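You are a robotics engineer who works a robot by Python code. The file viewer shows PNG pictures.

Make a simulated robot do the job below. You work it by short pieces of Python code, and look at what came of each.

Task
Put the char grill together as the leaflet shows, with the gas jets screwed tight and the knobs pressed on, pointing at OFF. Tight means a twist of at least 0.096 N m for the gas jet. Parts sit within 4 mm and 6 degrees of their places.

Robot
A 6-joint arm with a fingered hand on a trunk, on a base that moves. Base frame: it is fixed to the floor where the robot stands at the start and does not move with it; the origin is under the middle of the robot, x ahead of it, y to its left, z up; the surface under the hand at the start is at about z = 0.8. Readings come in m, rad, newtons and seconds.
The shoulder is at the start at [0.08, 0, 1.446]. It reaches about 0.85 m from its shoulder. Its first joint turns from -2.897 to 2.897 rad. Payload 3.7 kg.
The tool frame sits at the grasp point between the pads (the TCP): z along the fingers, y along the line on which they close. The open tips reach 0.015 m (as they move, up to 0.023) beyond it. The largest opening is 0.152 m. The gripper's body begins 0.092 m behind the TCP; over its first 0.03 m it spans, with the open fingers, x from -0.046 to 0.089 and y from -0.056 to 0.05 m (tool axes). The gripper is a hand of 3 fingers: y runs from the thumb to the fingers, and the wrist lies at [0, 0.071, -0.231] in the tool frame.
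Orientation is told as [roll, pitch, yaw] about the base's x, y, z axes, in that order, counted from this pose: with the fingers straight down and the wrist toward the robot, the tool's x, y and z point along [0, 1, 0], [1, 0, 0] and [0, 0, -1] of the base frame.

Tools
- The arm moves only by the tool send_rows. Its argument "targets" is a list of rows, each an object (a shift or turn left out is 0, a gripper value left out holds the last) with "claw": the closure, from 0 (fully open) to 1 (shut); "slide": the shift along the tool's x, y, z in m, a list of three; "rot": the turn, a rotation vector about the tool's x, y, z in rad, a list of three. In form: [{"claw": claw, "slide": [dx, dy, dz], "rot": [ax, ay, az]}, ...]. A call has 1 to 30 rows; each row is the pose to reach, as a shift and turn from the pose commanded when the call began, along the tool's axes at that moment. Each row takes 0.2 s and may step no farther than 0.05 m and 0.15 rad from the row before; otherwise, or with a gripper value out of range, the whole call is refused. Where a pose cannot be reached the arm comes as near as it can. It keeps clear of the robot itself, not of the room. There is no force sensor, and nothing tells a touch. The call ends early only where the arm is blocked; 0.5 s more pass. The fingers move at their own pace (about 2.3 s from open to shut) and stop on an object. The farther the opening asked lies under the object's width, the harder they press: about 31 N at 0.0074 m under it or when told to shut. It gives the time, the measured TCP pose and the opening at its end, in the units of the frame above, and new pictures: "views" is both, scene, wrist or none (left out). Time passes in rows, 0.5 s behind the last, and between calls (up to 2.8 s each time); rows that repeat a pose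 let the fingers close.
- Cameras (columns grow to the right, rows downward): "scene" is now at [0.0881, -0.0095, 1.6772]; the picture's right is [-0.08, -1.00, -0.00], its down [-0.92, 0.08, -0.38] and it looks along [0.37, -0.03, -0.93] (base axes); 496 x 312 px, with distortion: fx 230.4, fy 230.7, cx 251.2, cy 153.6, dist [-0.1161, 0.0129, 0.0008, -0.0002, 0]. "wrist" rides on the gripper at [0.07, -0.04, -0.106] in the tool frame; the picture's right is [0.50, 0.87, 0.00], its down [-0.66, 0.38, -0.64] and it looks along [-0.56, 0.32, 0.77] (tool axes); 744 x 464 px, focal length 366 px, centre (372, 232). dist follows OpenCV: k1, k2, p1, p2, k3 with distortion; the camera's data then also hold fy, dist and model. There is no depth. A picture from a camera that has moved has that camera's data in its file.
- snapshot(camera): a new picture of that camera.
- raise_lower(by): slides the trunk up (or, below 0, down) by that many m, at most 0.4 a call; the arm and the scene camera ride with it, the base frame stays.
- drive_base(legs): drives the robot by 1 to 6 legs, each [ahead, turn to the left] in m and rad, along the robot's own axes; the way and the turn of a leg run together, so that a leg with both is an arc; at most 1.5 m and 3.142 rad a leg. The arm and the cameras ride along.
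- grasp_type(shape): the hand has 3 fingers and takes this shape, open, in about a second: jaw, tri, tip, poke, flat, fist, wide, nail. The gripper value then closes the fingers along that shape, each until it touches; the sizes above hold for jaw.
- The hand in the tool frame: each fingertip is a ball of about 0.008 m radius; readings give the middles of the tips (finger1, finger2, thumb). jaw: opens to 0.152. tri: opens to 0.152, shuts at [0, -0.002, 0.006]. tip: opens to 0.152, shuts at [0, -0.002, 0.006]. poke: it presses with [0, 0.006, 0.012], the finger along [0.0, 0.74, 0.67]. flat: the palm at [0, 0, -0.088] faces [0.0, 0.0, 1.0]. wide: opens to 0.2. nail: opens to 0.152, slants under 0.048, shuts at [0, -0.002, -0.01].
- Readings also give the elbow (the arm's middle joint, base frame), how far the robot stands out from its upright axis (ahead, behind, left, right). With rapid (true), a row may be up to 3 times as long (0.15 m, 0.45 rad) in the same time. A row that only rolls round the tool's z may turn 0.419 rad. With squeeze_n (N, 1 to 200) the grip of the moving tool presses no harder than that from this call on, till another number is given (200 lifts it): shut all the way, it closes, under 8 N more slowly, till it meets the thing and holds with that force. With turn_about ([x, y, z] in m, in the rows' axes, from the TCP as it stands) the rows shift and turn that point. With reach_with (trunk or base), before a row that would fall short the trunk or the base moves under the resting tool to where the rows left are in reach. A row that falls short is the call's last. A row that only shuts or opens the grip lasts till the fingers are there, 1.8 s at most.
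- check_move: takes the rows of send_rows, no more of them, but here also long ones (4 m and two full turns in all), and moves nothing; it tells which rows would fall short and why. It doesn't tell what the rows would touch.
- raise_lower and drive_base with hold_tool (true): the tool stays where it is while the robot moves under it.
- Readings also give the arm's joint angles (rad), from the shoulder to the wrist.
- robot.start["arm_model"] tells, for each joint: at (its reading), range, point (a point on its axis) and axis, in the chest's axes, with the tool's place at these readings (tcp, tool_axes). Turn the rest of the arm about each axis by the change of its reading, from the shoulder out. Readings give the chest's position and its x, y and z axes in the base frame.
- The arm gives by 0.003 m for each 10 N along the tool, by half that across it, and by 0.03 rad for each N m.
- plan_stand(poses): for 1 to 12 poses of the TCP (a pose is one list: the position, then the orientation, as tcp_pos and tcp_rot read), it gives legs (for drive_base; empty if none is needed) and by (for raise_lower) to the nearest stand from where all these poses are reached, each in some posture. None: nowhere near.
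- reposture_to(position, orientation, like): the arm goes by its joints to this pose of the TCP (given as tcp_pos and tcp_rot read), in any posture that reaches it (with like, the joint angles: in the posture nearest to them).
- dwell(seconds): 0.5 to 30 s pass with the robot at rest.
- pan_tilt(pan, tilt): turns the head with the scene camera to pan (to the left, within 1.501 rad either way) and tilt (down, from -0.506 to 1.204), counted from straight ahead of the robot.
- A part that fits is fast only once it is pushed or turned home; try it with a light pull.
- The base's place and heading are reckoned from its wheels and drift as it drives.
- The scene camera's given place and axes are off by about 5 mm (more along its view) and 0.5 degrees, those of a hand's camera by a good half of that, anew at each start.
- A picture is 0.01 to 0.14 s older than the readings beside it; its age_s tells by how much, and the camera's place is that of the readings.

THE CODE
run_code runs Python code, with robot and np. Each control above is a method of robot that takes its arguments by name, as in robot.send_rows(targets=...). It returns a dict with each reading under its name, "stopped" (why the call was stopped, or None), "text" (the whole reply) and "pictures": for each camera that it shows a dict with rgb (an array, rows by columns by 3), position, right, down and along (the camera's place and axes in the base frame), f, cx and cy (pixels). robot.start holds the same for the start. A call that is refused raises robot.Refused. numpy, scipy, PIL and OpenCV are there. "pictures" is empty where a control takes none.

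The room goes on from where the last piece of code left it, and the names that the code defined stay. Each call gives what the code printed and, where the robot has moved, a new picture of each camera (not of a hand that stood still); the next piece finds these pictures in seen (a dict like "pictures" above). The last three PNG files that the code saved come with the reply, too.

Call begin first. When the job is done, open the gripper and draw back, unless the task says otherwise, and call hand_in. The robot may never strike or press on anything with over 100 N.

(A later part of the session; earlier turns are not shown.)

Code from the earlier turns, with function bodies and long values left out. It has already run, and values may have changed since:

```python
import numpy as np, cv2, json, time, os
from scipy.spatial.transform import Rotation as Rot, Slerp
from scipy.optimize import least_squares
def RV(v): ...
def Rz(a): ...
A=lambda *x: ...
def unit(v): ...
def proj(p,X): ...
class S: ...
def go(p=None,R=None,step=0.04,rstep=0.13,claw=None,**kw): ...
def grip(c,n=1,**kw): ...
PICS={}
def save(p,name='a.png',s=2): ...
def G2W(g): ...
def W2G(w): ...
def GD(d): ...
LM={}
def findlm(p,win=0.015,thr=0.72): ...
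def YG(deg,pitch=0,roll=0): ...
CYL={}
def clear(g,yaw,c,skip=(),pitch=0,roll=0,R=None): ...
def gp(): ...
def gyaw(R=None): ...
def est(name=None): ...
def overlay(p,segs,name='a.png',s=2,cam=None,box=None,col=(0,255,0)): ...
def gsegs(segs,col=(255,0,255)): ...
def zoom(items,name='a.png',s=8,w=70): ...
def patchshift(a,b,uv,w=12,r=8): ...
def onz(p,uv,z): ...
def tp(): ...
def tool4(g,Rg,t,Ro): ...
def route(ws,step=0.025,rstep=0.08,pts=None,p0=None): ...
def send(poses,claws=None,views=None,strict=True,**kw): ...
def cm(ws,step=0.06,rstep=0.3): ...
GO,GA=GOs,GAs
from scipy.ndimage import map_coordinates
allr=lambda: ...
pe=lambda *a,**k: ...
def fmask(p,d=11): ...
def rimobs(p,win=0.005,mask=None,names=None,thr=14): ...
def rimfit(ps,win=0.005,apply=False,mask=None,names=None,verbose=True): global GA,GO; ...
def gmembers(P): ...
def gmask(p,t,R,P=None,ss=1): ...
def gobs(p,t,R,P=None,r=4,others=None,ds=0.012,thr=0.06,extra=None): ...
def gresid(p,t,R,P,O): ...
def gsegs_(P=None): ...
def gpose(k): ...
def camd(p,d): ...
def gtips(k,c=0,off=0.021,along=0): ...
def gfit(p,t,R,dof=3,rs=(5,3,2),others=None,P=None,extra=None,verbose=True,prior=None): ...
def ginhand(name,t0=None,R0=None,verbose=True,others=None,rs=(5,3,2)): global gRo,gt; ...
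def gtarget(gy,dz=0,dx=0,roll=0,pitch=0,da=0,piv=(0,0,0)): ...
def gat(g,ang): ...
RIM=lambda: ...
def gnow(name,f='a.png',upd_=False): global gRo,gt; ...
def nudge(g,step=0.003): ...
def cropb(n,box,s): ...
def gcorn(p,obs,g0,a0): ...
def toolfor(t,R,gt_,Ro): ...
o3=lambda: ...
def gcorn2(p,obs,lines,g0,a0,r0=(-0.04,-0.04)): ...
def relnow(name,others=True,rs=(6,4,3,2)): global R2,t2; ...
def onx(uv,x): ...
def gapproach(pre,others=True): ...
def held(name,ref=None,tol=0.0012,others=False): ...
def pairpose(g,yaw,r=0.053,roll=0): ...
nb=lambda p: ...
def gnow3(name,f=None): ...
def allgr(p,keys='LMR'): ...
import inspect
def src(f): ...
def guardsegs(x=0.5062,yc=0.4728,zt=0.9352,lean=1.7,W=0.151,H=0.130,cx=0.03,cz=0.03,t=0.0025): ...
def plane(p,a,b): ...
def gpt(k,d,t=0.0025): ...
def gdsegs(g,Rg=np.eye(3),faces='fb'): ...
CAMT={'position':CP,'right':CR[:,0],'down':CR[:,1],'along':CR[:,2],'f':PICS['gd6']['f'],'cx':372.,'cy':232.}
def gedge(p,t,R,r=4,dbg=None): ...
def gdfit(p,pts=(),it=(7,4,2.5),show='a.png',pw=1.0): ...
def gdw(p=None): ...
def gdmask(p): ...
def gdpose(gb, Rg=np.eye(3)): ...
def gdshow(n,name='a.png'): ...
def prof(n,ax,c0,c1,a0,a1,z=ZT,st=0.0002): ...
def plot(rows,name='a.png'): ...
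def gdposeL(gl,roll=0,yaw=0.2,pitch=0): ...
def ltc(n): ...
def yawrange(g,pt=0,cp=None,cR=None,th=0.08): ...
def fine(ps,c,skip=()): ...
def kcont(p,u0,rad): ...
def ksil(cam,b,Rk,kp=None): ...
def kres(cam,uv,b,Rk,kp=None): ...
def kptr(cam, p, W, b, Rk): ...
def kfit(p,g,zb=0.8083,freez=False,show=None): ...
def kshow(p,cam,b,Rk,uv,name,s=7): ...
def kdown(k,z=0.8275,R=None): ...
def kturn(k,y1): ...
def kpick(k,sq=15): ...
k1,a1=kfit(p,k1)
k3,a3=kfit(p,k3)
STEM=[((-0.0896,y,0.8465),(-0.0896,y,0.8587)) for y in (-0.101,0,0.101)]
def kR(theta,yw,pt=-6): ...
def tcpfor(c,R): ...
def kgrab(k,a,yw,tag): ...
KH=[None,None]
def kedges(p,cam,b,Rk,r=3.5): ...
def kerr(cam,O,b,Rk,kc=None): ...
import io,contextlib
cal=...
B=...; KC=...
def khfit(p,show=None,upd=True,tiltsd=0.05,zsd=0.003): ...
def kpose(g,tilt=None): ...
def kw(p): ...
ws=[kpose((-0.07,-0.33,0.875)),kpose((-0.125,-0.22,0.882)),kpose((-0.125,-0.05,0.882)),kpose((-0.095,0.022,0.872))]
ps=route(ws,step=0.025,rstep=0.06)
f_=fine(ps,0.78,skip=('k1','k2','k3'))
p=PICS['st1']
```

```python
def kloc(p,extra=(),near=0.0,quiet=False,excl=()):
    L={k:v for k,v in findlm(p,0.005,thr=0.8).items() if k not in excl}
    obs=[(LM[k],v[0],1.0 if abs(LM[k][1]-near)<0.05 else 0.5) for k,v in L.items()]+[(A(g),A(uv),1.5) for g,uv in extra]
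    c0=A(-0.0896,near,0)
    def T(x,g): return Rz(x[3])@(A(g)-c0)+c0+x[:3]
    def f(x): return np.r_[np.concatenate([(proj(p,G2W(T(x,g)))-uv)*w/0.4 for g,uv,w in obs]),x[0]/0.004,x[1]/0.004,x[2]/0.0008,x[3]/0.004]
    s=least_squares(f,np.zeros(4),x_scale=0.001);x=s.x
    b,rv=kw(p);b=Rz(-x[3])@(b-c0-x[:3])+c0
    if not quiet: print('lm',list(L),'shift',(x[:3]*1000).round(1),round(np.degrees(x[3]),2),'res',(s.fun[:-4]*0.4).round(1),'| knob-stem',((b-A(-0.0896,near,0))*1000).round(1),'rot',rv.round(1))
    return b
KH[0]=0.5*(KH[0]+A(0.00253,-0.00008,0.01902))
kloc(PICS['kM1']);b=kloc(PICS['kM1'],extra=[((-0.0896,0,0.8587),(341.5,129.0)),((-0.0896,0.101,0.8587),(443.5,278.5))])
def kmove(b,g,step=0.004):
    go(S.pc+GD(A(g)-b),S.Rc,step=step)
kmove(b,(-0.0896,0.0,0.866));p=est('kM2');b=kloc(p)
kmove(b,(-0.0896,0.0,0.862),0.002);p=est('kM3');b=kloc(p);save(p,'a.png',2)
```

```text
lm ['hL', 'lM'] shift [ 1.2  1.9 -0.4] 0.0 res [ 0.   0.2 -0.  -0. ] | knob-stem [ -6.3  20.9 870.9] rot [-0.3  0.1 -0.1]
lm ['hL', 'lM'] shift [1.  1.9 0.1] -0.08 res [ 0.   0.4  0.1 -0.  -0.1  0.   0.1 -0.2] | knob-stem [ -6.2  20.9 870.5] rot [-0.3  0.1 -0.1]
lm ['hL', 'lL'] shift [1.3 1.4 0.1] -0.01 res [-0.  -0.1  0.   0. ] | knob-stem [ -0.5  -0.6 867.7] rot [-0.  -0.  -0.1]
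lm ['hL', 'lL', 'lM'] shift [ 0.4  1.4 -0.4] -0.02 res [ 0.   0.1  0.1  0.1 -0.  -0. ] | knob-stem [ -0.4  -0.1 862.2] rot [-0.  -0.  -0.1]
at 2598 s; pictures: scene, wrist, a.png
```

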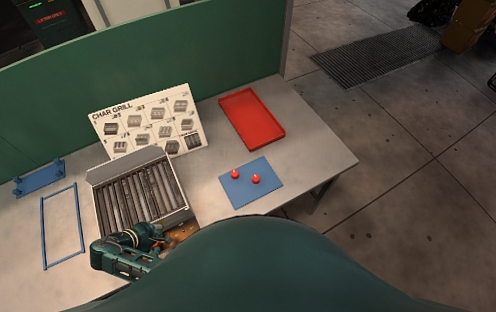

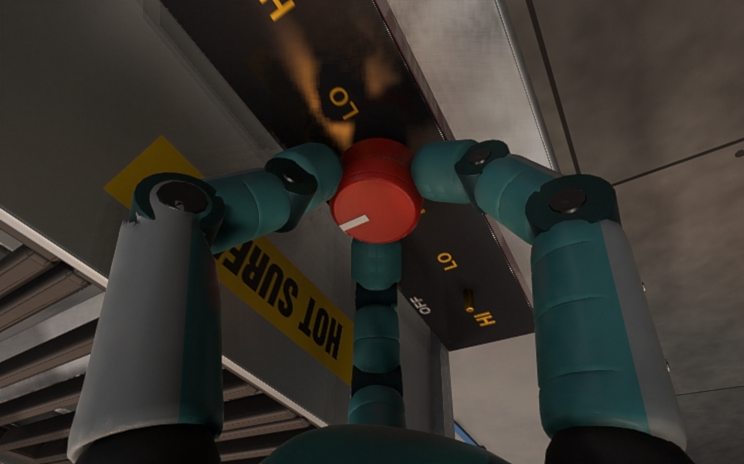

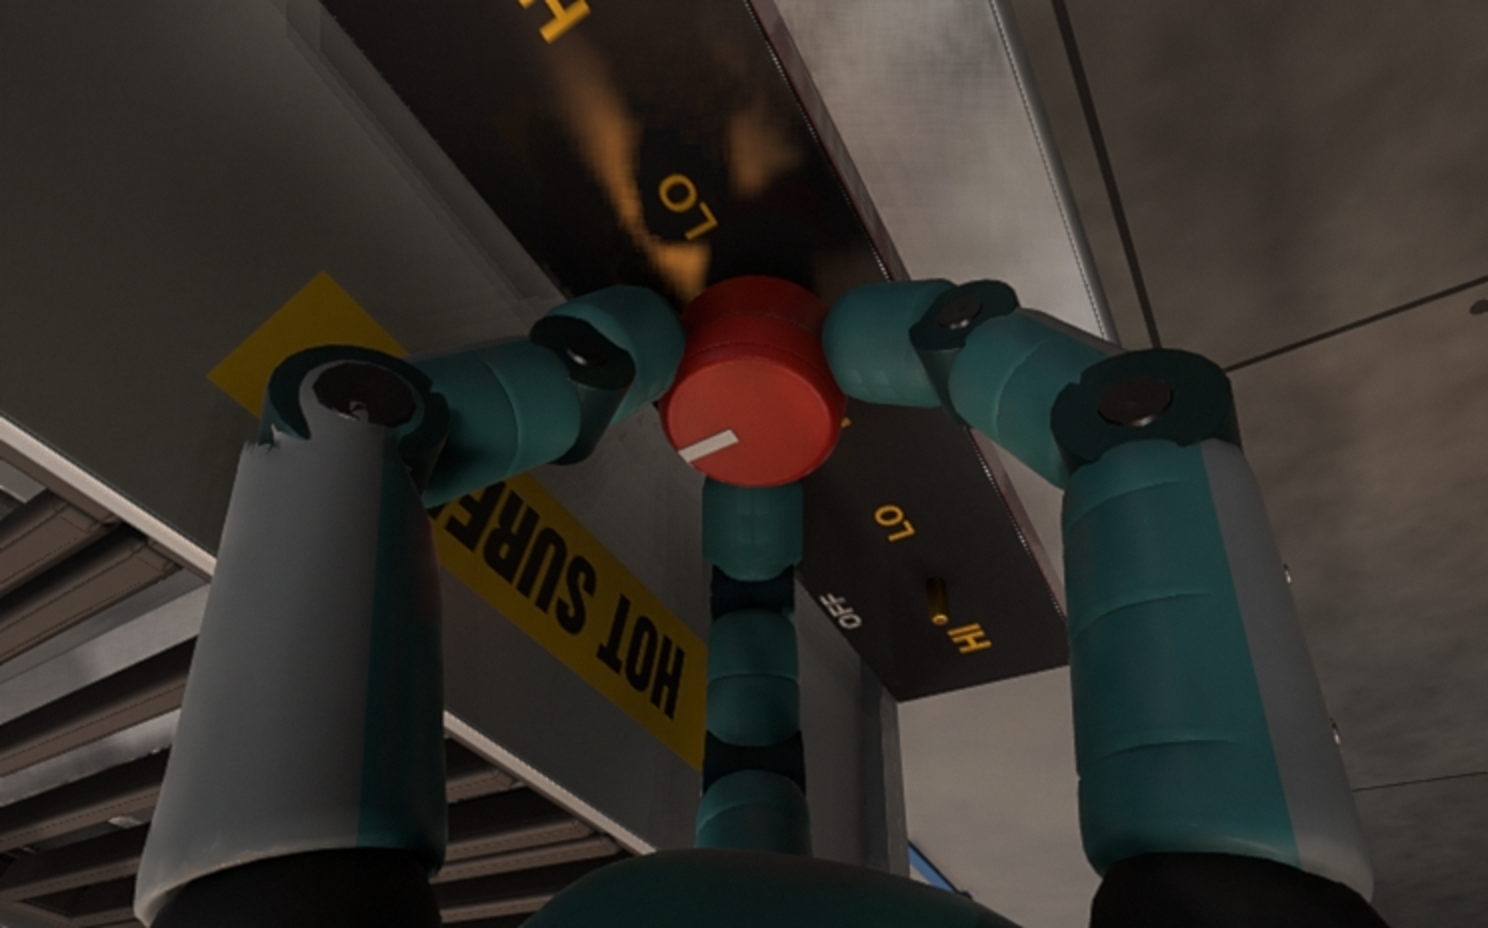

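```python
def kstep(dz,name,near=0.0,corr=None):
    d=A(0,0,-dz)
    if corr is not None: d[:2]=(A(-0.0896,near)-corr[:2])*0.7
    go(S.pc+GD(d),S.Rc,step=0.0015);p=est(name)
    zc=(S.pc+S.Rc@KH[0])[2];print('cmd z %.1f'%(zc*1000),'read',gp(),'open',tp()[1],end=' ');b=kloc(p,near=near);khfit(p,upd=False)
    return b
b=kstep(0.0025,'kM4',corr=b)
b=kstep(0.002,'kM5',corr=b)
b=kstep(0.002,'kM6')
save(PICS['kM6'],'a.png',2)
```

```text
cmd z 859.5 read [-87.8   4.6 879.4] open 30.7 lm ['hL', 'lL', 'lM'] shift [ 1.1  1.8 -0.1] 0.0 res [-0.  0.  0.  0. -0. -0.] | knob-stem [  0.    0.9 860.4] rot [-0.  -0.1 -0.1]
in hand [ 2.59 -0.01 18.96] dtilt [1.1 0.9] dptr [0.6 4.9 9.4] mad 0.32 {'bot': 22, 'step': 14, 'top': 41, 'sh': 40} axis@tips [ 1.4 -0.7  6. ]
cmd z 857.5 read [-86.9   2.6 877.3] open 30.7 lm ['hL', 'lL', 'lM'] shift [ 1.1  1.5 -0.1] 0.03 res [-0.   0.   0.   0.1  0.  -0. ] | knob-stem [  0.4  -0.5 857.9] rot [-0.1 -0.  -0.1]
in hand [ 2.56  0.   19.06] dtilt [1.2 1. ] dptr [0.9 5.1 9.5] mad 0.33 {'bot': 22, 'step': 9, 'top': 41, 'sh': 41} axis@tips [ 1.4 -0.7  6. ]
cmd z 855.5 read [-89.    2.7 874.8] open 30.3 lm ['hL', 'lL', 'lM'] shift [ 0.2  1.5 -0.4] 0.02 res [-0.   0.1  0.   0.1 -0.  -0. ] | knob-stem [  0.2  -0.4 855.9] rot [-0.1 -0.  -0.1]
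in hand [ 2.64 -0.15 18.88] dtilt [1.1 1.2] dptr [0.2 4.9 9.3] mad 0.36 {'bot': 22, 'step': 11, 'top': 41, 'sh': 38} axis@tips [ 1.5 -0.8  6. ]
at 2601 s; pictures: scene, wrist, a.png
```

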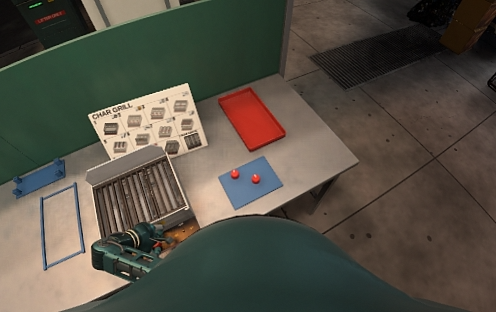

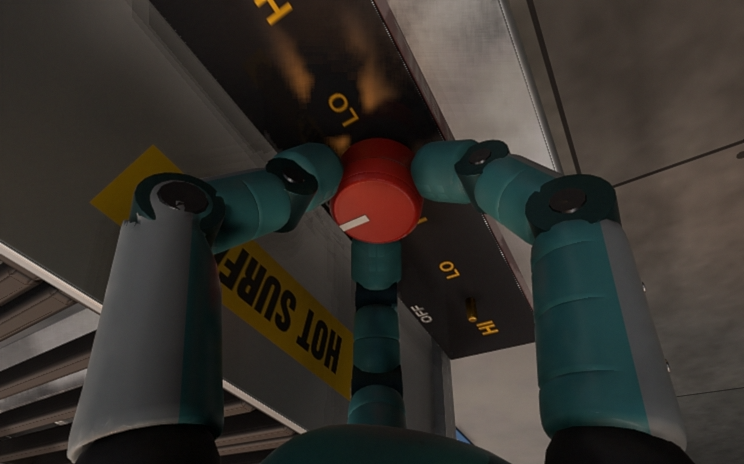

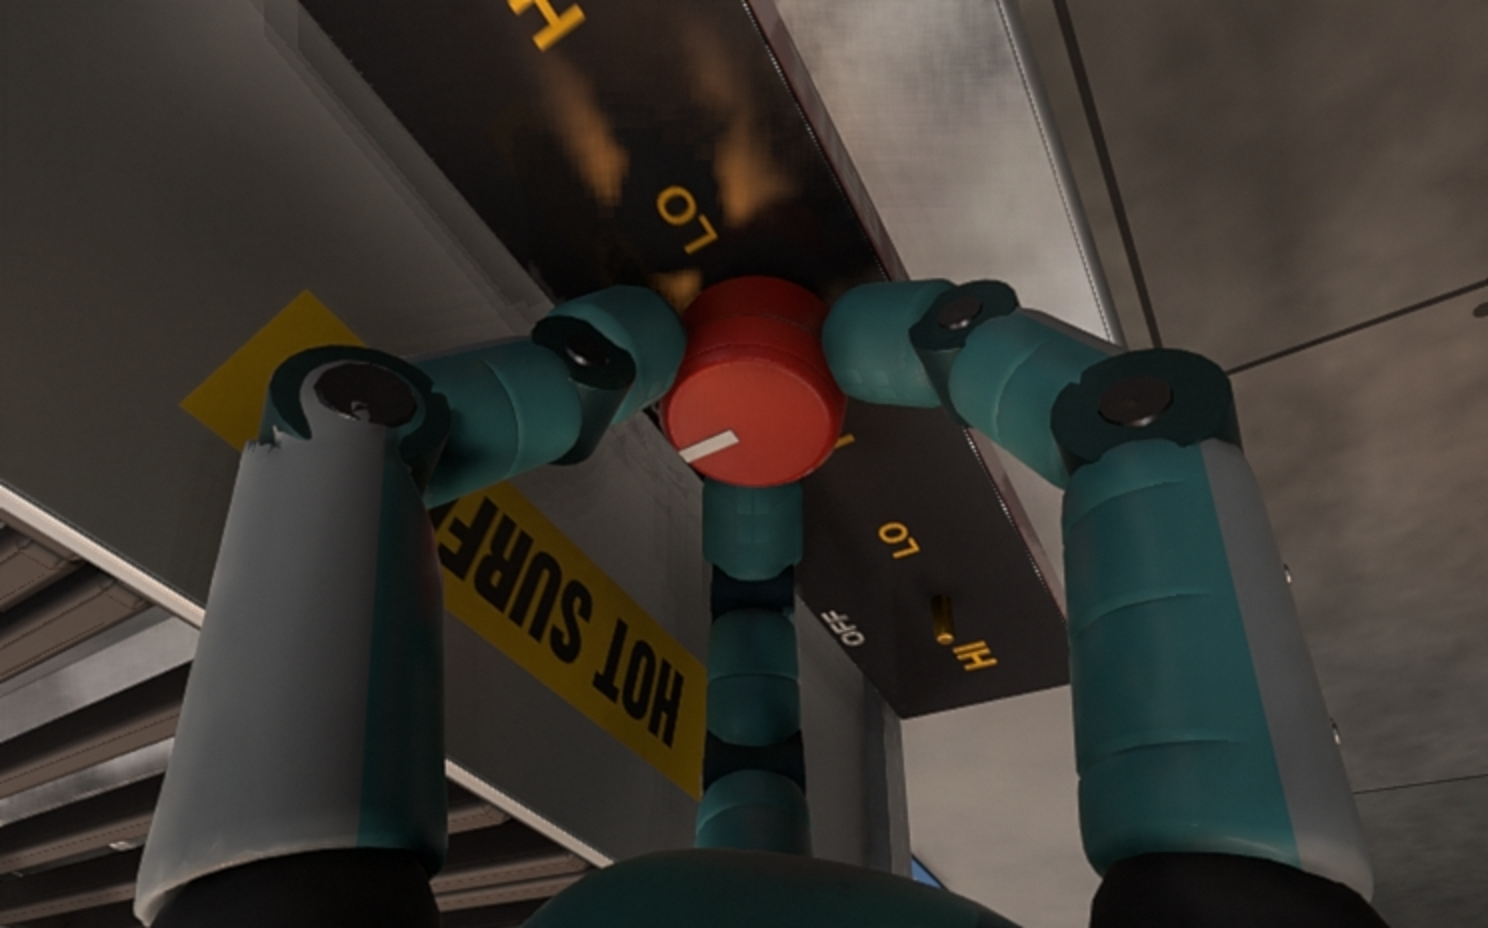

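```python
for i in range(7,13):
    b=kstep(0.002,'kM%d'%i)
    zc=(S.pc+S.Rc@KH[0])[2]
    if b[2]-zc>0.003: break
save(PICS['kM%d'%i],'a.png',2)
```

```text
cmd z 853.5 read [-88.7   2.6 874.8] open 30.4 lm ['hL', 'lL', 'lM'] shift [0.6 1.6 0.3] 0.07 res [-0.1 -0.1 -0.   0.   0.  -0. ] | knob-stem [  0.1  -0.5 854.4] rot [-0.1 -0.  -0.1]
in hand [ 2.64 -0.03 18.84] dtilt [1.3 0.9] dptr [0.6 5.  9.4] mad 0.29 {'bot': 21, 'step': 14, 'top': 41, 'sh': 40} axis@tips [ 1.5 -0.8  6. ]
cmd z 851.5 read [-87.5   2.5 870.6] open 30.3 lm ['hL', 'lL', 'lM'] shift [ 1.2  1.3 -0.5] 0.07 res [-0.   0.1  0.   0.2  0.  -0.1] | knob-stem [  0.3  -0.2 852. ] rot [-0.1 -0.  -0.1]
in hand [ 2.58 -0.01 18.94] dtilt [1.2 0.9] dptr [0.6 5.  9.4] mad 0.3 {'bot': 22, 'step': 9, 'top': 41, 'sh': 39} axis@tips [ 1.4 -0.7  6. ]
cmd z 849.5 read [-88.3   3.2 868.7] open 30.3 lm ['hL', 'lL', 'lM'] shift [ 0.9  1.5 -0.5] 0.07 res [-0.   0.1 -0.   0.2  0.  -0.1] | knob-stem [  0.3  -0.1 850.1] rot [-0.1 -0.  -0.1]
in hand [ 2.54 -0.1  18.86] dtilt [1.  0.9] dptr [0.2 4.9 9.3] mad 0.27 {'bot': 22, 'step': 9, 'top': 41, 'sh': 40} axis@tips [ 1.4 -0.8  6. ]
cmd z 847.5 read [-88.3   2.5 866.7] open 30.3 lm ['hL', 'lL'] shift [ 0.5 -0.4 -0.2] -0.0 res [ 0.   0.2 -0.  -0.1] | knob-stem [  0.7   1.1 847. ] rot [-0.1 -0.  -0.1]
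in hand [ 2.46 -0.   19.05] dtilt [1.  0.9] dptr [0.2 4.9 9.4] mad 0.33 {'bot': 21, 'step': 9, 'top': 41, 'sh': 43} axis@tips [ 1.3 -0.7  6. ]
cmd z 845.5 read [-87.6   3.1 865.6] open 30.7 lm ['hL', 'lL'] shift [ 0.9  0.8 -0. ] -0.0 res [ 0.   0.1 -0.  -0.1] | knob-stem [  0.5   0.7 846.5] rot [-0.  -0.1 -0.1]
in hand [ 2.39  0.07 18.58] dtilt [-0.2  0.3] dptr [0.6 4.8 9.2] mad 0.26 {'bot': 22, 'step': 5, 'top': 41, 'sh': 40} axis@tips [ 1.6 -0.6  6. ]
cmd z 843.5 read [-87.5   3.3 865.2] open 31.4 lm ['hL', 'lL'] shift [ 1.1  0.5 -0. ] 0.01 res [-0.   0.1  0.  -0.1] | knob-stem [  0.7   0.8 846.2] rot [-0.1 -0.2 -0.1]
in hand [ 2.61  0.12 18.2 ] dtilt [ 0.  -0.1] dptr [1.4 5.1 9.3] mad 0.26 {'bot': 22, 'step': 6, 'top': 41, 'sh': 40} axis@tips [ 1.8 -0.6  6. ]
at 2606 s; pictures: scene, wrist, a.png
```

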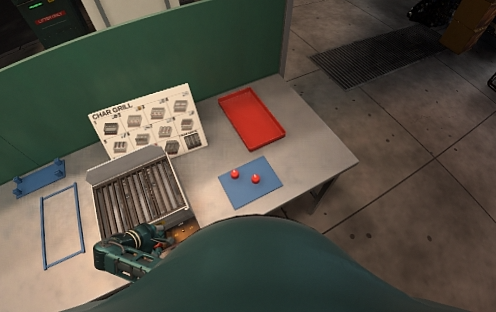

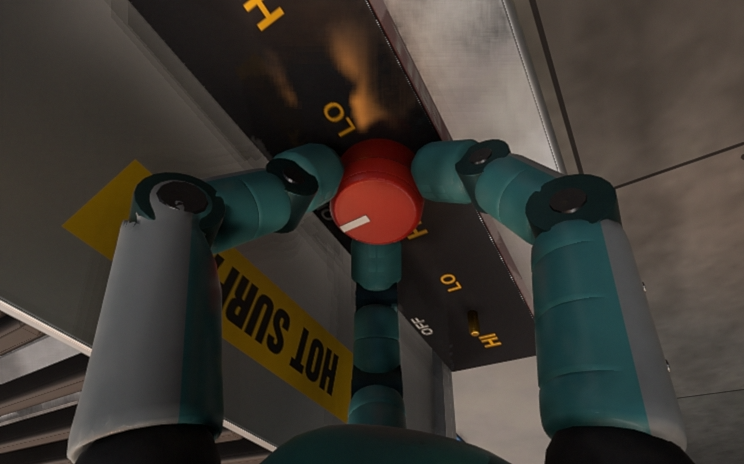

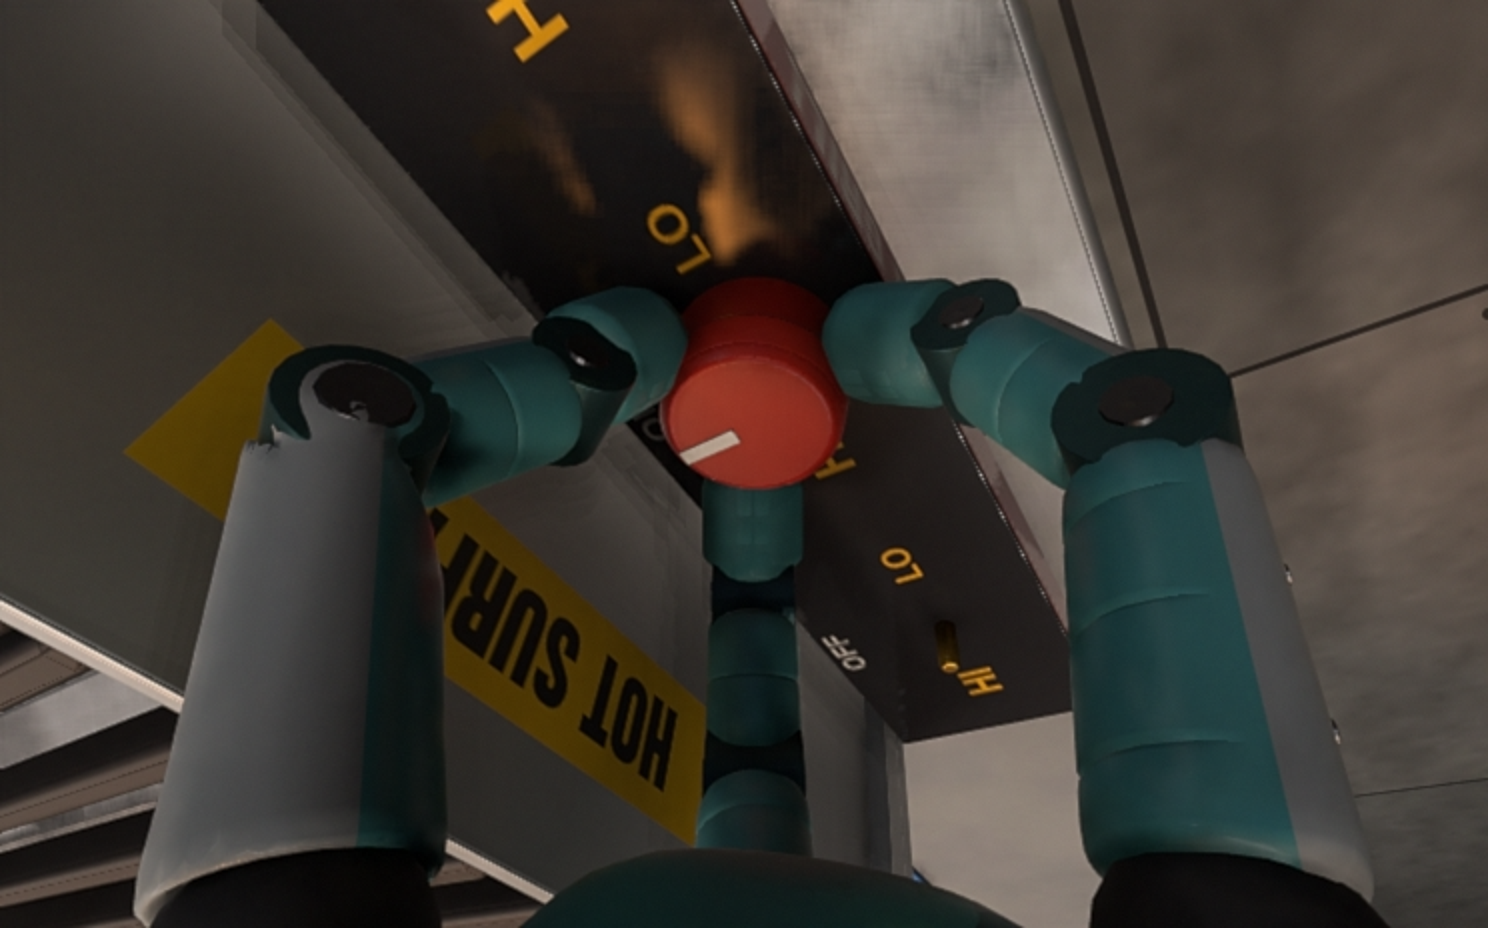

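```python
b=kstep(0.002,'kM13');b=kstep(0.002,'kM14');robot.dwell(seconds=0.6)
b=kstep(-0.005,'kM15');b=kstep(-0.0015,'kM16')
```

```text
cmd z 841.5 read [-88.1   2.7 865.7] open 31.4 lm ['hL', 'lL'] shift [0.8 0.6 0. ] 0.01 res [-0.   0.1  0.  -0.1] | knob-stem [  0.6   0.4 846.4] rot [-0.2 -0.2 -0.1]
in hand [ 2.66 -0.01 18.  ] dtilt [-0.   0.2] dptr [1.  4.9 9.2] mad 0.3 {'bot': 22, 'step': 6, 'top': 41, 'sh': 42} axis@tips [ 1.9 -0.7  6. ]
cmd z 839.5 read [-87.9   2.8 865.4] open 31.4 lm ['hL', 'lL'] shift [1.  1.  0.1] 0.01 res [-0.  0.  0. -0.] | knob-stem [  0.7   0.3 846. ] rot [-0.1 -0.3 -0.2]
in hand [ 2.7   0.14 17.81] dtilt [0.1 0.1] dptr [0.8 4.7 9.3] mad 0.32 {'bot': 22, 'step': 4, 'top': 41, 'sh': 43} axis@tips [ 1.9 -0.5  6. ]
cmd z 844.5 read [-88.1   2.7 865.9] open 31.3 lm ['hL', 'lL'] shift [0.4 1.  0. ] 0.01 res [-0.  0.  0. -0.] | knob-stem [  0.7   0.6 846.2] rot [-0.  -0.1 -0.1]
in hand [ 2.57  0.14 18.24] dtilt [-0.1 -0.1] dptr [1.  5.1 9.3] mad 0.26 {'bot': 22, 'step': 6, 'top': 41, 'sh': 44} axis@tips [ 1.8 -0.6  6. ]
cmd z 846.0 read [-87.8   2.5 866.1] open 31.3 lm ['hL', 'lL'] shift [ 0.6  0.8 -0. ] 0.0 res [-0.   0.1  0.  -0.1] | knob-stem [  0.6   0.6 846.5] rot [-0.1  0.  -0.1]
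in hand [ 2.56  0.13 18.48] dtilt [-0.1  0.2] dptr [0.8 4.8 9.3] mad 0.23 {'bot': 22, 'step': 3, 'top': 41, 'sh': 42} axis@tips [ 1.8 -0.6  6. ]
at 2610 s; pictures: scene, wrist
```

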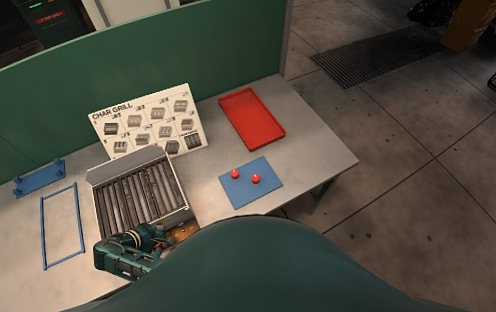

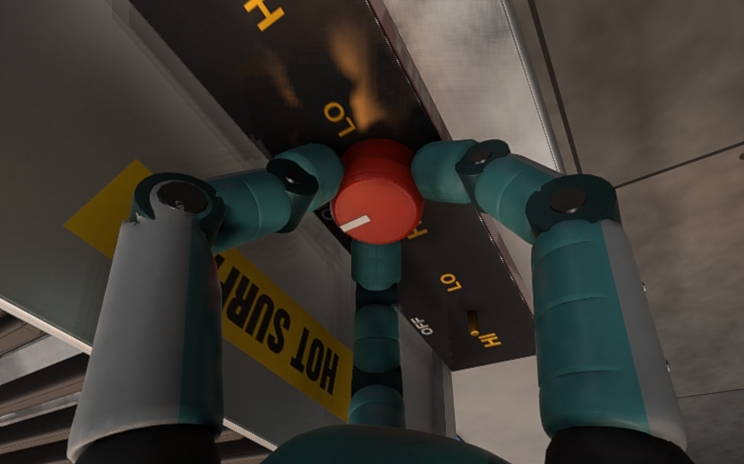

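```python
b=kstep(-0.0015,'kM17');b=kstep(-0.0015,'kM18')
for n in ('kM14','kM16','kM17','kM18'): print(n,patchshift(PICS['kM16'],PICS[n],(334,112),w=9,r=6),patchshift(PICS['kM16'],PICS[n],(262,16),w=8,r=6),patchshift(PICS['kM16'],PICS[n],(356,224),w=12,r=6))
```

```text
cmd z 847.5 read [-87.9   2.4 866.3] open 31.0 lm ['hL', 'lL', 'lM'] shift [ 1.2  1.1 -0.2] 0.15 res [-0.1  0.1 -0.1  0.1  0.1 -0.1] | knob-stem [ -0.   -0.4 847.3] rot [-0. -0. -0.]
in hand [ 2.37  0.25 18.86] dtilt [-0.1  0.2] dptr [0.8 4.9 9.3] mad 0.25 {'bot': 22, 'step': 5, 'top': 41, 'sh': 42} axis@tips [ 1.5 -0.5  6. ]
cmd z 849.0 read [-87.8   2.4 866.6] open 31.1 lm ['hL', 'lL', 'lM'] shift [ 1.2  1.2 -0.2] 0.07 res [-0.   0.1 -0.   0.1  0.  -0.1] | knob-stem [ -0.   -0.5 847.6] rot [-0.   0.  -0.1]
in hand [ 2.42  0.35 19.03] dtilt [-0.1  0.2] dptr [0.9 4.8 9.4] mad 0.24 {'bot': 22, 'step': 5, 'top': 41, 'sh': 40} axis@tips [ 1.6 -0.4  6. ]
kM14 (np.float64(0.0), np.float64(0.25), 1.0) (np.float64(-0.5), np.float64(-0.25), 1.0) (np.float64(-0.25), np.float64(1.0), 1.0)
kM16 (np.float64(0.0), np.float64(0.0), 1.0) (np.float64(0.0), np.float64(0.0), 1.0) (np.float64(0.0), np.float64(0.0), 1.0)
kM17 (np.float64(0.25), np.float64(0.25), 1.0) (np.float64(0.5), np.float64(0.5), 1.0) (np.float64(0.0), np.float64(0.0), 0.99)
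kM18 (np.float64(0.5), np.float64(0.0), 1.0) (np.float64(1.0), np.float64(0.25), 1.0) (np.float64(0.25), np.float64(-0.25), 1.0)
at 2612 s; pictures: scene, wrist
```

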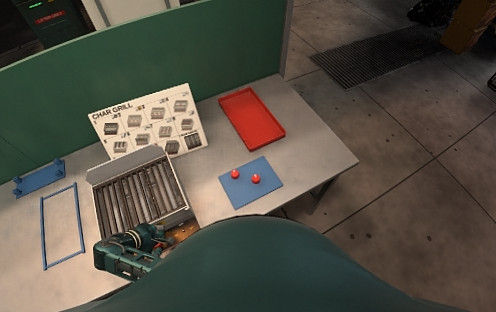

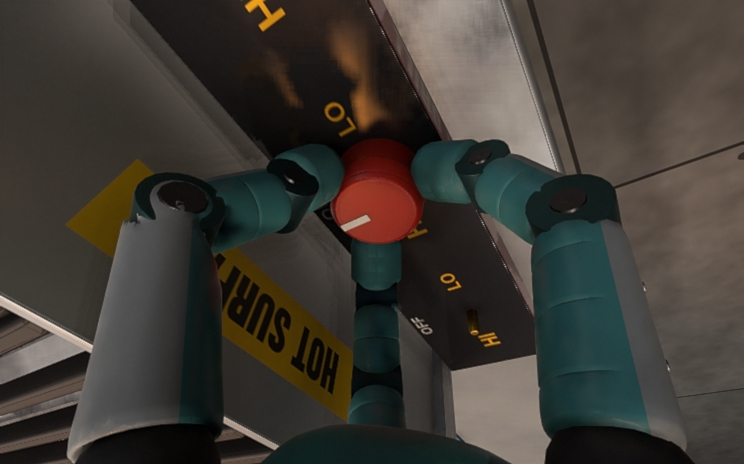

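```python
def krelease(near):
    grip(0.76,1);grip(0.72,1);print(tp())
    g=W2G(S.pc);go(G2W(g+A(-0.003,0,0.028)),S.Rc,step=0.007)
b=kstep(0.004,'kM19');go(S.pc+A(0,0,0.0015),S.Rc,step=0.002)
krelease(0)
def kcheck(p,gy,show=None):
    b=G2W((-0.0896,gy,0.8468));Rk=Rz(GA)
    for r in (7,4,3):
        O=kedges(p,p,b,Rk,r);s=least_squares(lambda x:kerr(p,O,b+x,Rk),np.zeros(3),x_scale=0.001,loss='soft_l1',f_scale=0.3);b=b+s.x
    uv,W=kcont(p,proj(p,b+A(0,0,0.012)),p['f']*0.03/((b-p['position'])@p['along']));an=kptr(p,p,W,b,Rk)
    print('knob at',(W2G(b)*1000).round(1),'ptr',np.round(an,1),'mad',np.median(np.abs(s.fun)).round(2),len(O))
    if show: kshow(p,p,b,Rk,np.array([o[2] for o in O]),show)
    return W2G(b),an
p=est('kM20');kloc(p);kcheck(p,0,'a.png')
```

```text
cmd z 845.0 read [-87.9   2.6 866.2] open 31.1 lm ['hL', 'lL'] shift [1.1 0.8 0.1] -0.01 res [ 0. -0. -0.  0.] | knob-stem [  0.2   0.2 846.9] rot [ 0.  -0.2 -0.2]
in hand [ 2.42  0.22 18.84] dtilt [0.1 0.2] dptr [0.6 4.8 9.4] mad 0.26 {'bot': 22, 'step': 5, 'top': 41, 'sh': 41} axis@tips [ 1.6 -0.5  6. ]
([[24.8, 15.7, 6.1], [-24.6, 14.1, 5.7], [0.0, -29.1, 5.7]], 42.2)
lm ['hL', 'lL'] shift [0.  1.4 0.1] 0.01 res [-0.  0.  0. -0.] | knob-stem [ -2.   -1.3 875.5] rot [-0.1 -0.1 -0. ]
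Traceback (most recent call last):
  File "code468", line 15, in <module>
    p=est('kM20');kloc(p);kcheck(p,0,'a.png')
                          ~~~~~~^^^^^^^^^^^^^
  File "code468", line 11, in kcheck
    uv,W=kcont(p,proj(p,b+A(0,0,0.012)),p['f']*0.03/((b-p['position'])@p['along']));an=kptr(p,p,W,b,Rk)
                                                                                       ~~~~^^^^^^^^^^^^
  File "code450", line 31, in kptr
    hi=np.percentile(v[m],90);lo=np.percentile(v[m],5);sel=m&(v>(hi+lo)/2);P=np.c_[xx.ravel(),yy.ravel()][sel];c=P.mean(0);w,V=np.linalg.eigh(np.cov((P-c).T));d=V[:,1]*np.sign(V[:,1]@c)
IndexError: index -1 is out of bounds for axis 0 with size 0
at 2617 s; pictures: scene, wrist
```

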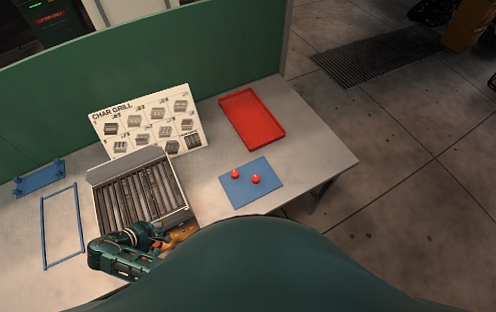

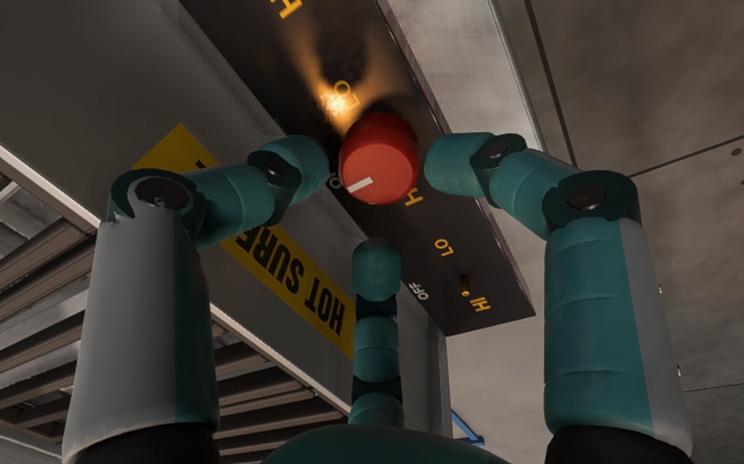

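```python
def kptr2(cam,p,b,Rk):
    g=np.arange(-0.016,0.016,0.0001);xx,yy=np.meshgrid(g,g);X=b+np.c_[xx.ravel(),yy.ravel(),np.full(xx.size,0.0236)]@Rk.T
    uv=proj(cam,X);rgb=p['rgb'].astype(float);v=map_coordinates(rgb[...,2],[uv[:,1],uv[:,0]],order=1).reshape(xx.shape);m=np.hypot(xx,yy)<0.0152
    hi=np.percentile(v[m],98.5);lo=np.percentile(v[m],60);n,lab,stt,_=cv2.connectedComponentsWithStats((m&(v>(hi+lo)/2)).astype(np.uint8));sel=lab==1+np.argmax(stt[1:,4])
    P=np.c_[xx[sel],yy[sel]];c=P.mean(0);w,V=np.linalg.eigh(np.cov((P-c).T));d=V[:,1]*np.sign(V[:,1]@c)
    return np.degrees(np.arctan2(d[1],d[0])),np.degrees(np.arctan2(c[1],c[0])),np.linalg.norm(c)*1000
def kcheck(p,gy,show=None,g=None):
    b=G2W((-0.0896,gy,0.8468) if g is None else g);Rk=Rz(GA)
    for r in (7,4,3):
        O=kedges(p,p,b,Rk,r);s=least_squares(lambda x:kerr(p,O,b+x,Rk),np.zeros(3),x_scale=0.001,loss='soft_l1',f_scale=0.3);b=b+s.x
    an=kptr2(p,p,b,Rk)
    print('knob at',(W2G(b)*1000).round(1),'ptr',np.round(an,1),'mad',np.median(np.abs(s.fun)).round(2),len(O))
    if show: kshow(p,p,b,Rk,np.array([o[2] for o in O]),show)
    return W2G(b),an
kcheck(PICS['kM20'],0,'a.png')
_k=inspect.getsource(khfit).replace("uv,W=kcont(p,proj(CAMT,t+R[:,2]*0.012),75);an=kptr(CAMT,p,W,t,R)","an=kptr2(CAMT,p,t,R)");exec(_k)
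CYL['k2']=([-0.0896,0.0],0.0178,0.8705);CYL['k1']=([k1[0]+0.003,k1[1]+0.002],0.0178,0.832);CYL['k3']=([k3[0]+0.003,k3[1]+0.002],0.0178,0.832)
R_=kR(a1[0],125);k1=A(CYL['k1'][0][0],CYL['k1'][0][1],0.8083)
ws=[(G2W((-0.125,-0.01,0.905)),S.Rc),(G2W((-0.125,-0.24,0.905)),YG(115,-6)),(G2W((k1[0],k1[1],0.90)),R_),(tcpfor((k1[0],k1[1],0.858),R_),R_)]
ps=route(ws,step=0.035,rstep=0.1);f_=fine(ps,0.72);print(f_,cm(ws)[:100])
if ps and f_[0]>5:
    send(ps);p=est('kn13');k1,a1=kfit(p,k1);kcheck(p,0,g=k1)
```

```text
knob at [-89.4   1.8 847.3] ptr [0.9 0.  8.7] mad 0.28 111
ok True n 18 marg 0.15 env (0.013, 'mat') leaf None
(np.float64(15.2), 'k2') every row is in reach
fingertips at the last pose, as now bent (base frame): [[0.484, -0.469, 0.855]
knob [  48.4 -376.8  808.3] ptr [-12.6  -9.1   9.2] n 162 mad 0.21 mean -0.08
knob at [  48.1 -376.9  808.6] ptr [-12.6 -13.3   8.9] mad 0.27 126
at 2621 s; pictures: scene, wrist, a.png
```

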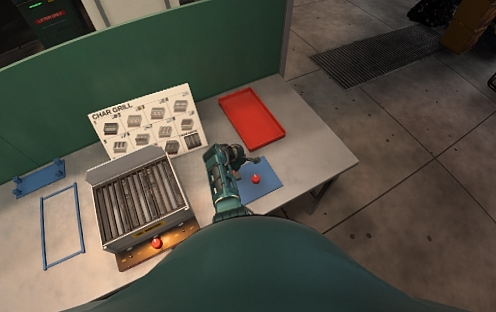

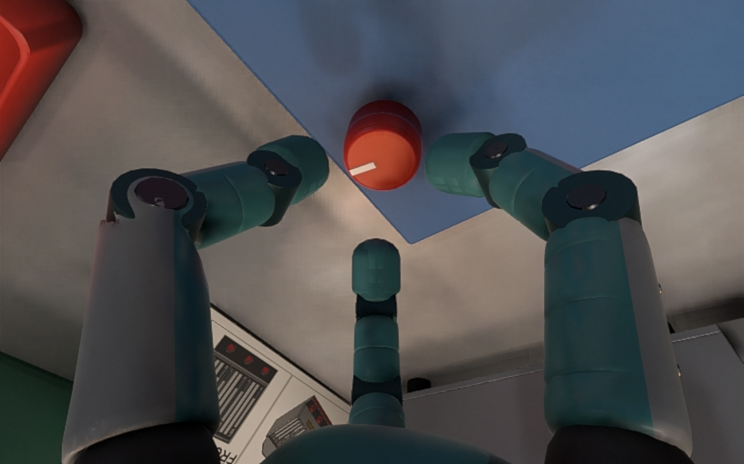

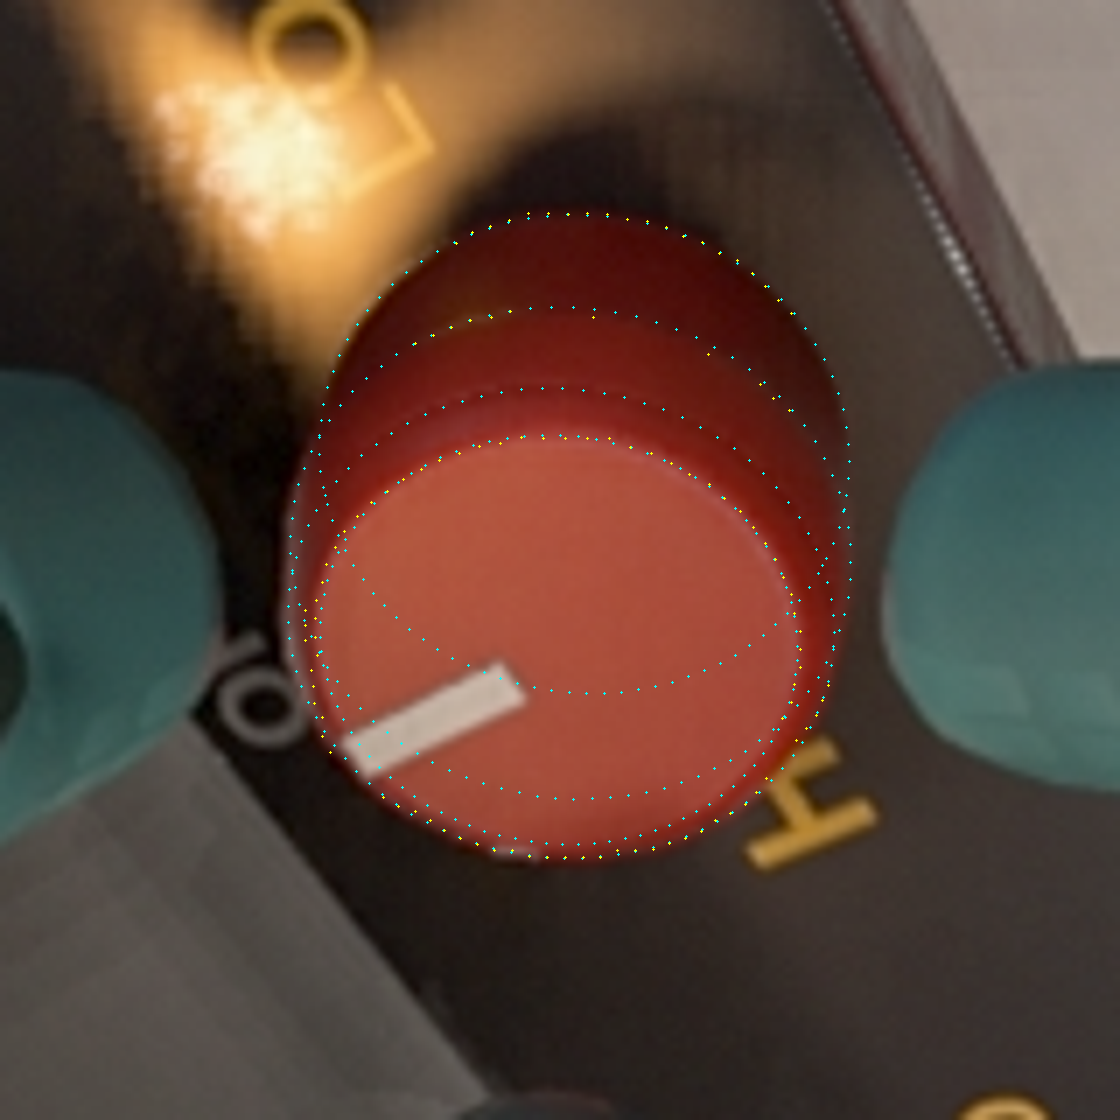

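```python
kgrab(k1,a1[0],126,'kL')
khfit(PICS['kLa'],upd=False);khfit(PICS['kLb'],upd=False);khfit(PICS['kLc'],show='b.png')
ws=[kpose((-0.02,-0.35,0.875)),kpose((-0.125,-0.23,0.884)),kpose((-0.125,0.05,0.884)),kpose((-0.104,0.120,0.874))]
ps=route(ws,step=0.025,rstep=0.06);f_=fine(ps,0.78,skip=('k1','k3','stemL'));print(f_,cm(ws)[:100],gyaw(ws[-1][1]))
if ps and f_[0]>5:
    send(ps);p=est('kL1');khfit(p,upd=False);print(tp()[1]);overlay(p,gsegs(STEM,(0,255,255)),'a.png',2);b=kloc(p,near=0.101)
```

```text
at [  46.9 -375.1  828.8] want [  47.8 -376.6  828.8] [[16.6, -371.5, 819.2], [66.3, -349.5, 824.7], [60.2, -404.8, 824.5]]
knob [  48.5 -376.6  808.3] ptr [-12.4  -9.    9.3] n 200 mad 0.59 mean -1.07
knob [  48.8 -376.3  807.7] ptr [-12.8  -8.6   9.4] n 200 mad 0.55 mean -0.83
([[18.4, 11.6, 5.9], [-20.4, 10.4, 4.5], [0.0, -23.8, 5.5]], 32.7)
in hand before closing [ 0.7 -0.6 19.9]
([[18.4, 11.6, 5.9], [-20.4, 10.4, 4.5], [0.0, -23.8, 5.5]], 32.7)
in hand [ 0.94 -0.65 19.85] dtilt [-0.3  0.2] dptr [30.6  5.5  9.7] mad 0.22 {'bot': 22, 'step': 22, 'top': 41, 'sh': 36} axis@tips [-0.2 -1.4  6. ]
in hand [ 0.32 -0.76 18.92] dtilt [0.8 0.4] dptr [29.3  3.3  9.8] mad 0.26 {'bot': 20, 'step': 19, 'top': 41, 'sh': 34} axis@tips [-0.9 -1.6  6. ]
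in hand [ 0.2  -0.43 19.25] dtilt [1.2 0. ] dptr [25.3  2.8  9.8] mad 0.26 {'bot': 21, 'step': 19, 'top': 41, 'sh': 41} axis@tips [-1.1 -1.4  6. ]
path fails at 19 [ 0.253  -0.1649  0.9031] [-0.1009  0.0724  2.0026] None [-1.2934  0.1608  0.      1.5285 -0.7379 -2.0104 -1.1253]
ok False n 26 marg -0.03 env None leaf None
Traceback (most recent call last):
  File "code470", line 5, in <module>
    ps=route(ws,step=0.025,rstep=0.06);f_=fine(ps,0.78,skip=('k1','k3','stemL'));print(f_,cm(ws)[:100],gyaw(ws[-1][1]))
                                          ~~~~^^^^^^^^^^^^^^^^^^^^^^^^^^^^^^^^^^
  File "code446", line 3, in fine
    return min((clear(W2G(P),0,c,skip=skip,R=R) for P,R in ps),key=lambda x:x[0])
                                                           ^^
TypeError: 'NoneType' object is not iterable
at 2627 s; pictures: scene, wrist, b.png
```

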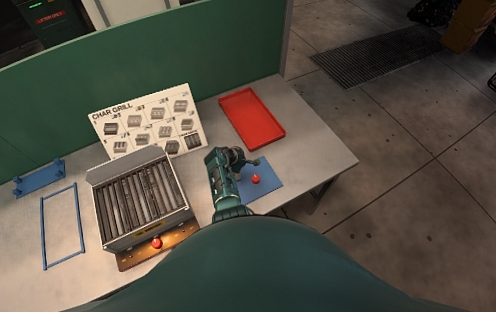

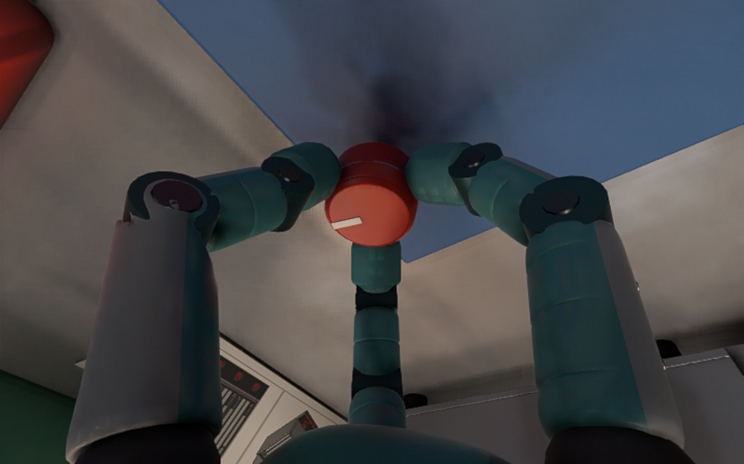

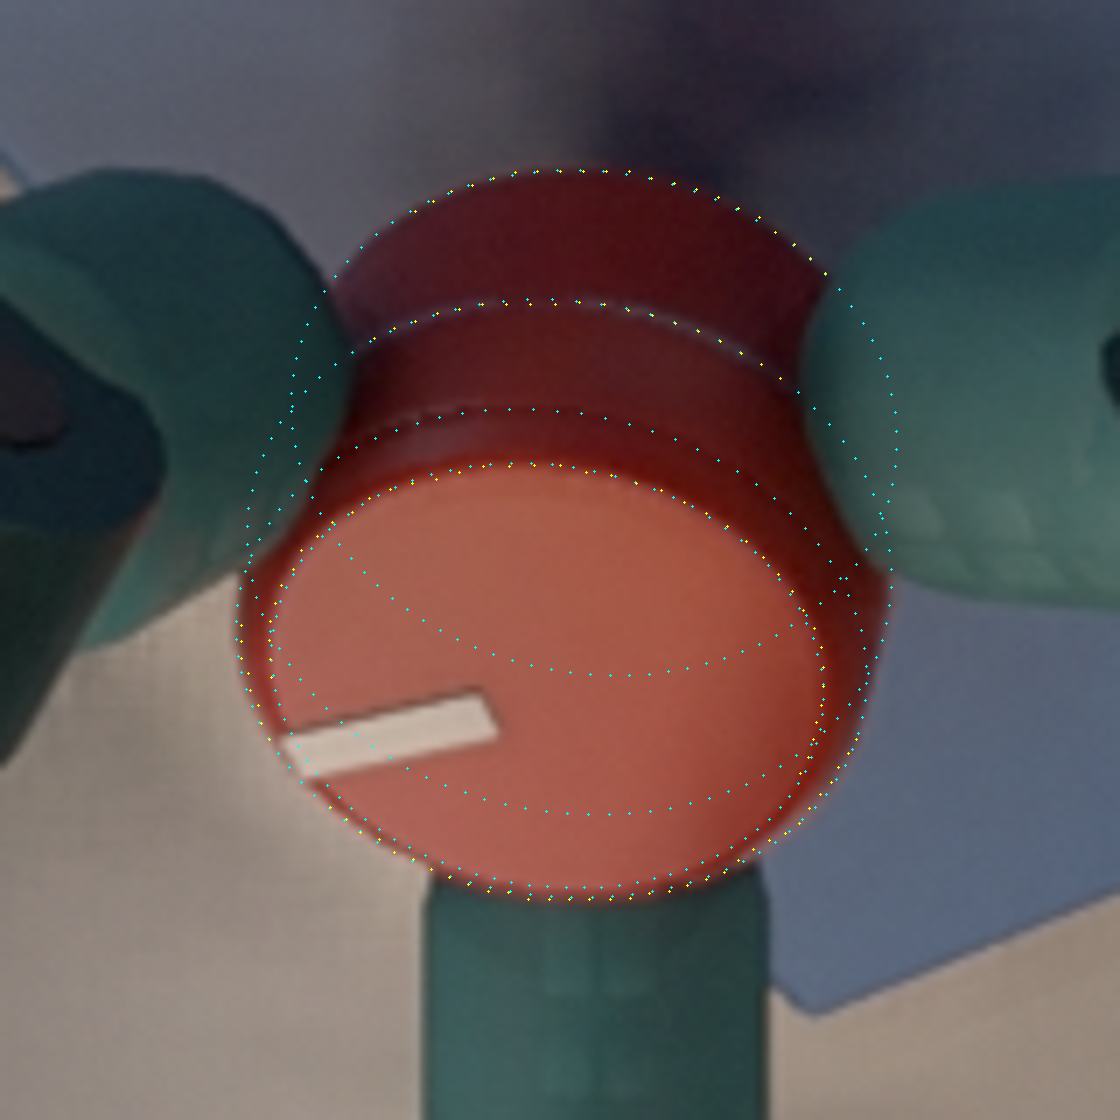

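```python
def kptr2(cam,p,b,Rk):
    g=np.arange(-0.016,0.016,0.0001);xx,yy=np.meshgrid(g,g);X=b+np.c_[xx.ravel(),yy.ravel(),np.full(xx.size,0.0236)]@Rk.T
    uv=proj(cam,X);rgb=p['rgb'].astype(float);v=map_coordinates(rgb[...,1],[uv[:,1],uv[:,0]],order=1).reshape(xx.shape);rr=np.hypot(xx,yy);m=rr<0.012
    hi=np.percentile(v[m],98.5);lo=np.percentile(v[m],60);th=(hi+lo)/2
    sel=m&(v>th);a=np.arctan2(yy[sel].mean(),xx[sel].mean())
    sel=(rr<0.0140)&(v>th)&(np.abs(-np.sin(a)*xx+np.cos(a)*yy)<0.003)&(np.cos(a)*xx+np.sin(a)*yy>0)
    P=np.c_[xx[sel],yy[sel]];c=P.mean(0);w,V=np.linalg.eigh(np.cov((P-c).T));d=V[:,1]*np.sign(V[:,1]@c)
    return np.degrees(np.arctan2(d[1],d[0])),np.degrees(np.arctan2(c[1],c[0])),np.linalg.norm(c)*1000
KH[1]=KH[1]@Rz(np.radians(-25.3))
khfit(PICS['kLa'],upd=False);khfit(PICS['kLc']);khfit(PICS['kLc'],upd=False)
kcheck(PICS['kM20'],0);kcheck(PICS['kn13'],0,g=k1)
ws=[kpose((-0.02,-0.35,0.875)),kpose((-0.125,-0.23,0.884)),kpose((-0.125,0.05,0.884)),kpose((-0.104,0.120,0.874))]
print(gyaw(ws[-1][1]),clear(W2G(kpose((-0.0896,0.101,0.847))[0]),0,0.76,skip=('fascia','stemL'),R=ws[-1][1]))
ps=route(ws,step=0.025,rstep=0.06)
if ps: f_=fine(ps,0.78,skip=('k1','k3','stemL'));print(f_,cm(ws)[:100])
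```

```text
in hand [ 0.96 -0.69 19.82] dtilt [-1.6  0.3] dptr [-0.7 -1.9  8.5] mad 0.24 {'bot': 22, 'step': 22, 'top': 41, 'sh': 36} axis@tips [-0.2 -1.4  6. ]
in hand [ 0.22 -0.46 19.24] dtilt [0.  0.1] dptr [-3.3 -4.1  8.5] mad 0.28 {'bot': 21, 'step': 19, 'top': 41, 'sh': 41} axis@tips [-1.1 -1.4  6. ]
in hand [ 0.19 -0.42 19.25] dtilt [ 0.  -0.1] dptr [-0.  -0.9  8.5] mad 0.24 {'bot': 21, 'step': 19, 'top': 41, 'sh': 41} axis@tips [-1.1 -1.4  6. ]
knob at [-89.4   1.8 847.3] ptr [ 1.1 -0.   8.4] mad 0.28 111
knob at [  48.1 -376.9  808.6] ptr [-12.8 -13.2   8.5] mad 0.27 126
128.80209257768553 (np.float64(10.5), 'panel')
ok True n 27 marg 0.24 env (0.007, 'mat') leaf None
(np.float64(20.4), 'k2') every row is in reach
fingertips at the last pose, as now bent (base frame): [[0.219, -0.032, 0.885]
at 2627 s; pictures: scene, wrist
```

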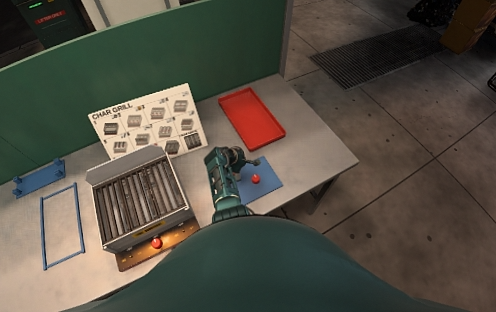

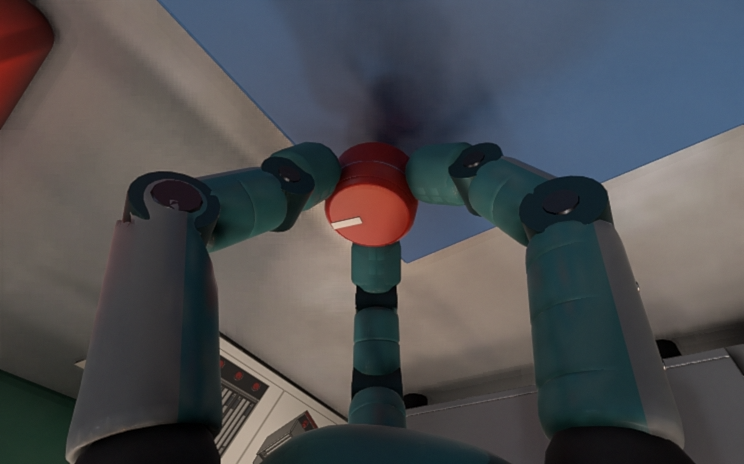

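```python
send(ps);p=est('kL1');khfit(p,upd=False);print(tp()[1]);overlay(p,gsegs(STEM,(0,255,255)),'a.png',2)
print({k:(np.round(v[0]-proj(p,G2W(LM[k])),1),round(v[1],2)) for k,v in findlm(p,0.005).items()},proj(p,G2W((-0.0896,0.101,0.8587))))
u=proj(p,G2W((-0.0896,0.101,0.855)));zoom([('kL1',(int(u[0]),int(u[1])))],'b.png',s=12,w=60)
```

```text
in hand [ 0.17 -0.84 18.97] dtilt [-0.1  0.2] dptr [-0.3 -1.3  8.3] mad 0.31 {'bot': 21, 'step': 16, 'top': 41, 'sh': 40} axis@tips [-1.2 -1.7  6. ]
33.0
{} [334.3169 129.0184]
at 2633 s; pictures: scene, wrist, a.png, b.png
```

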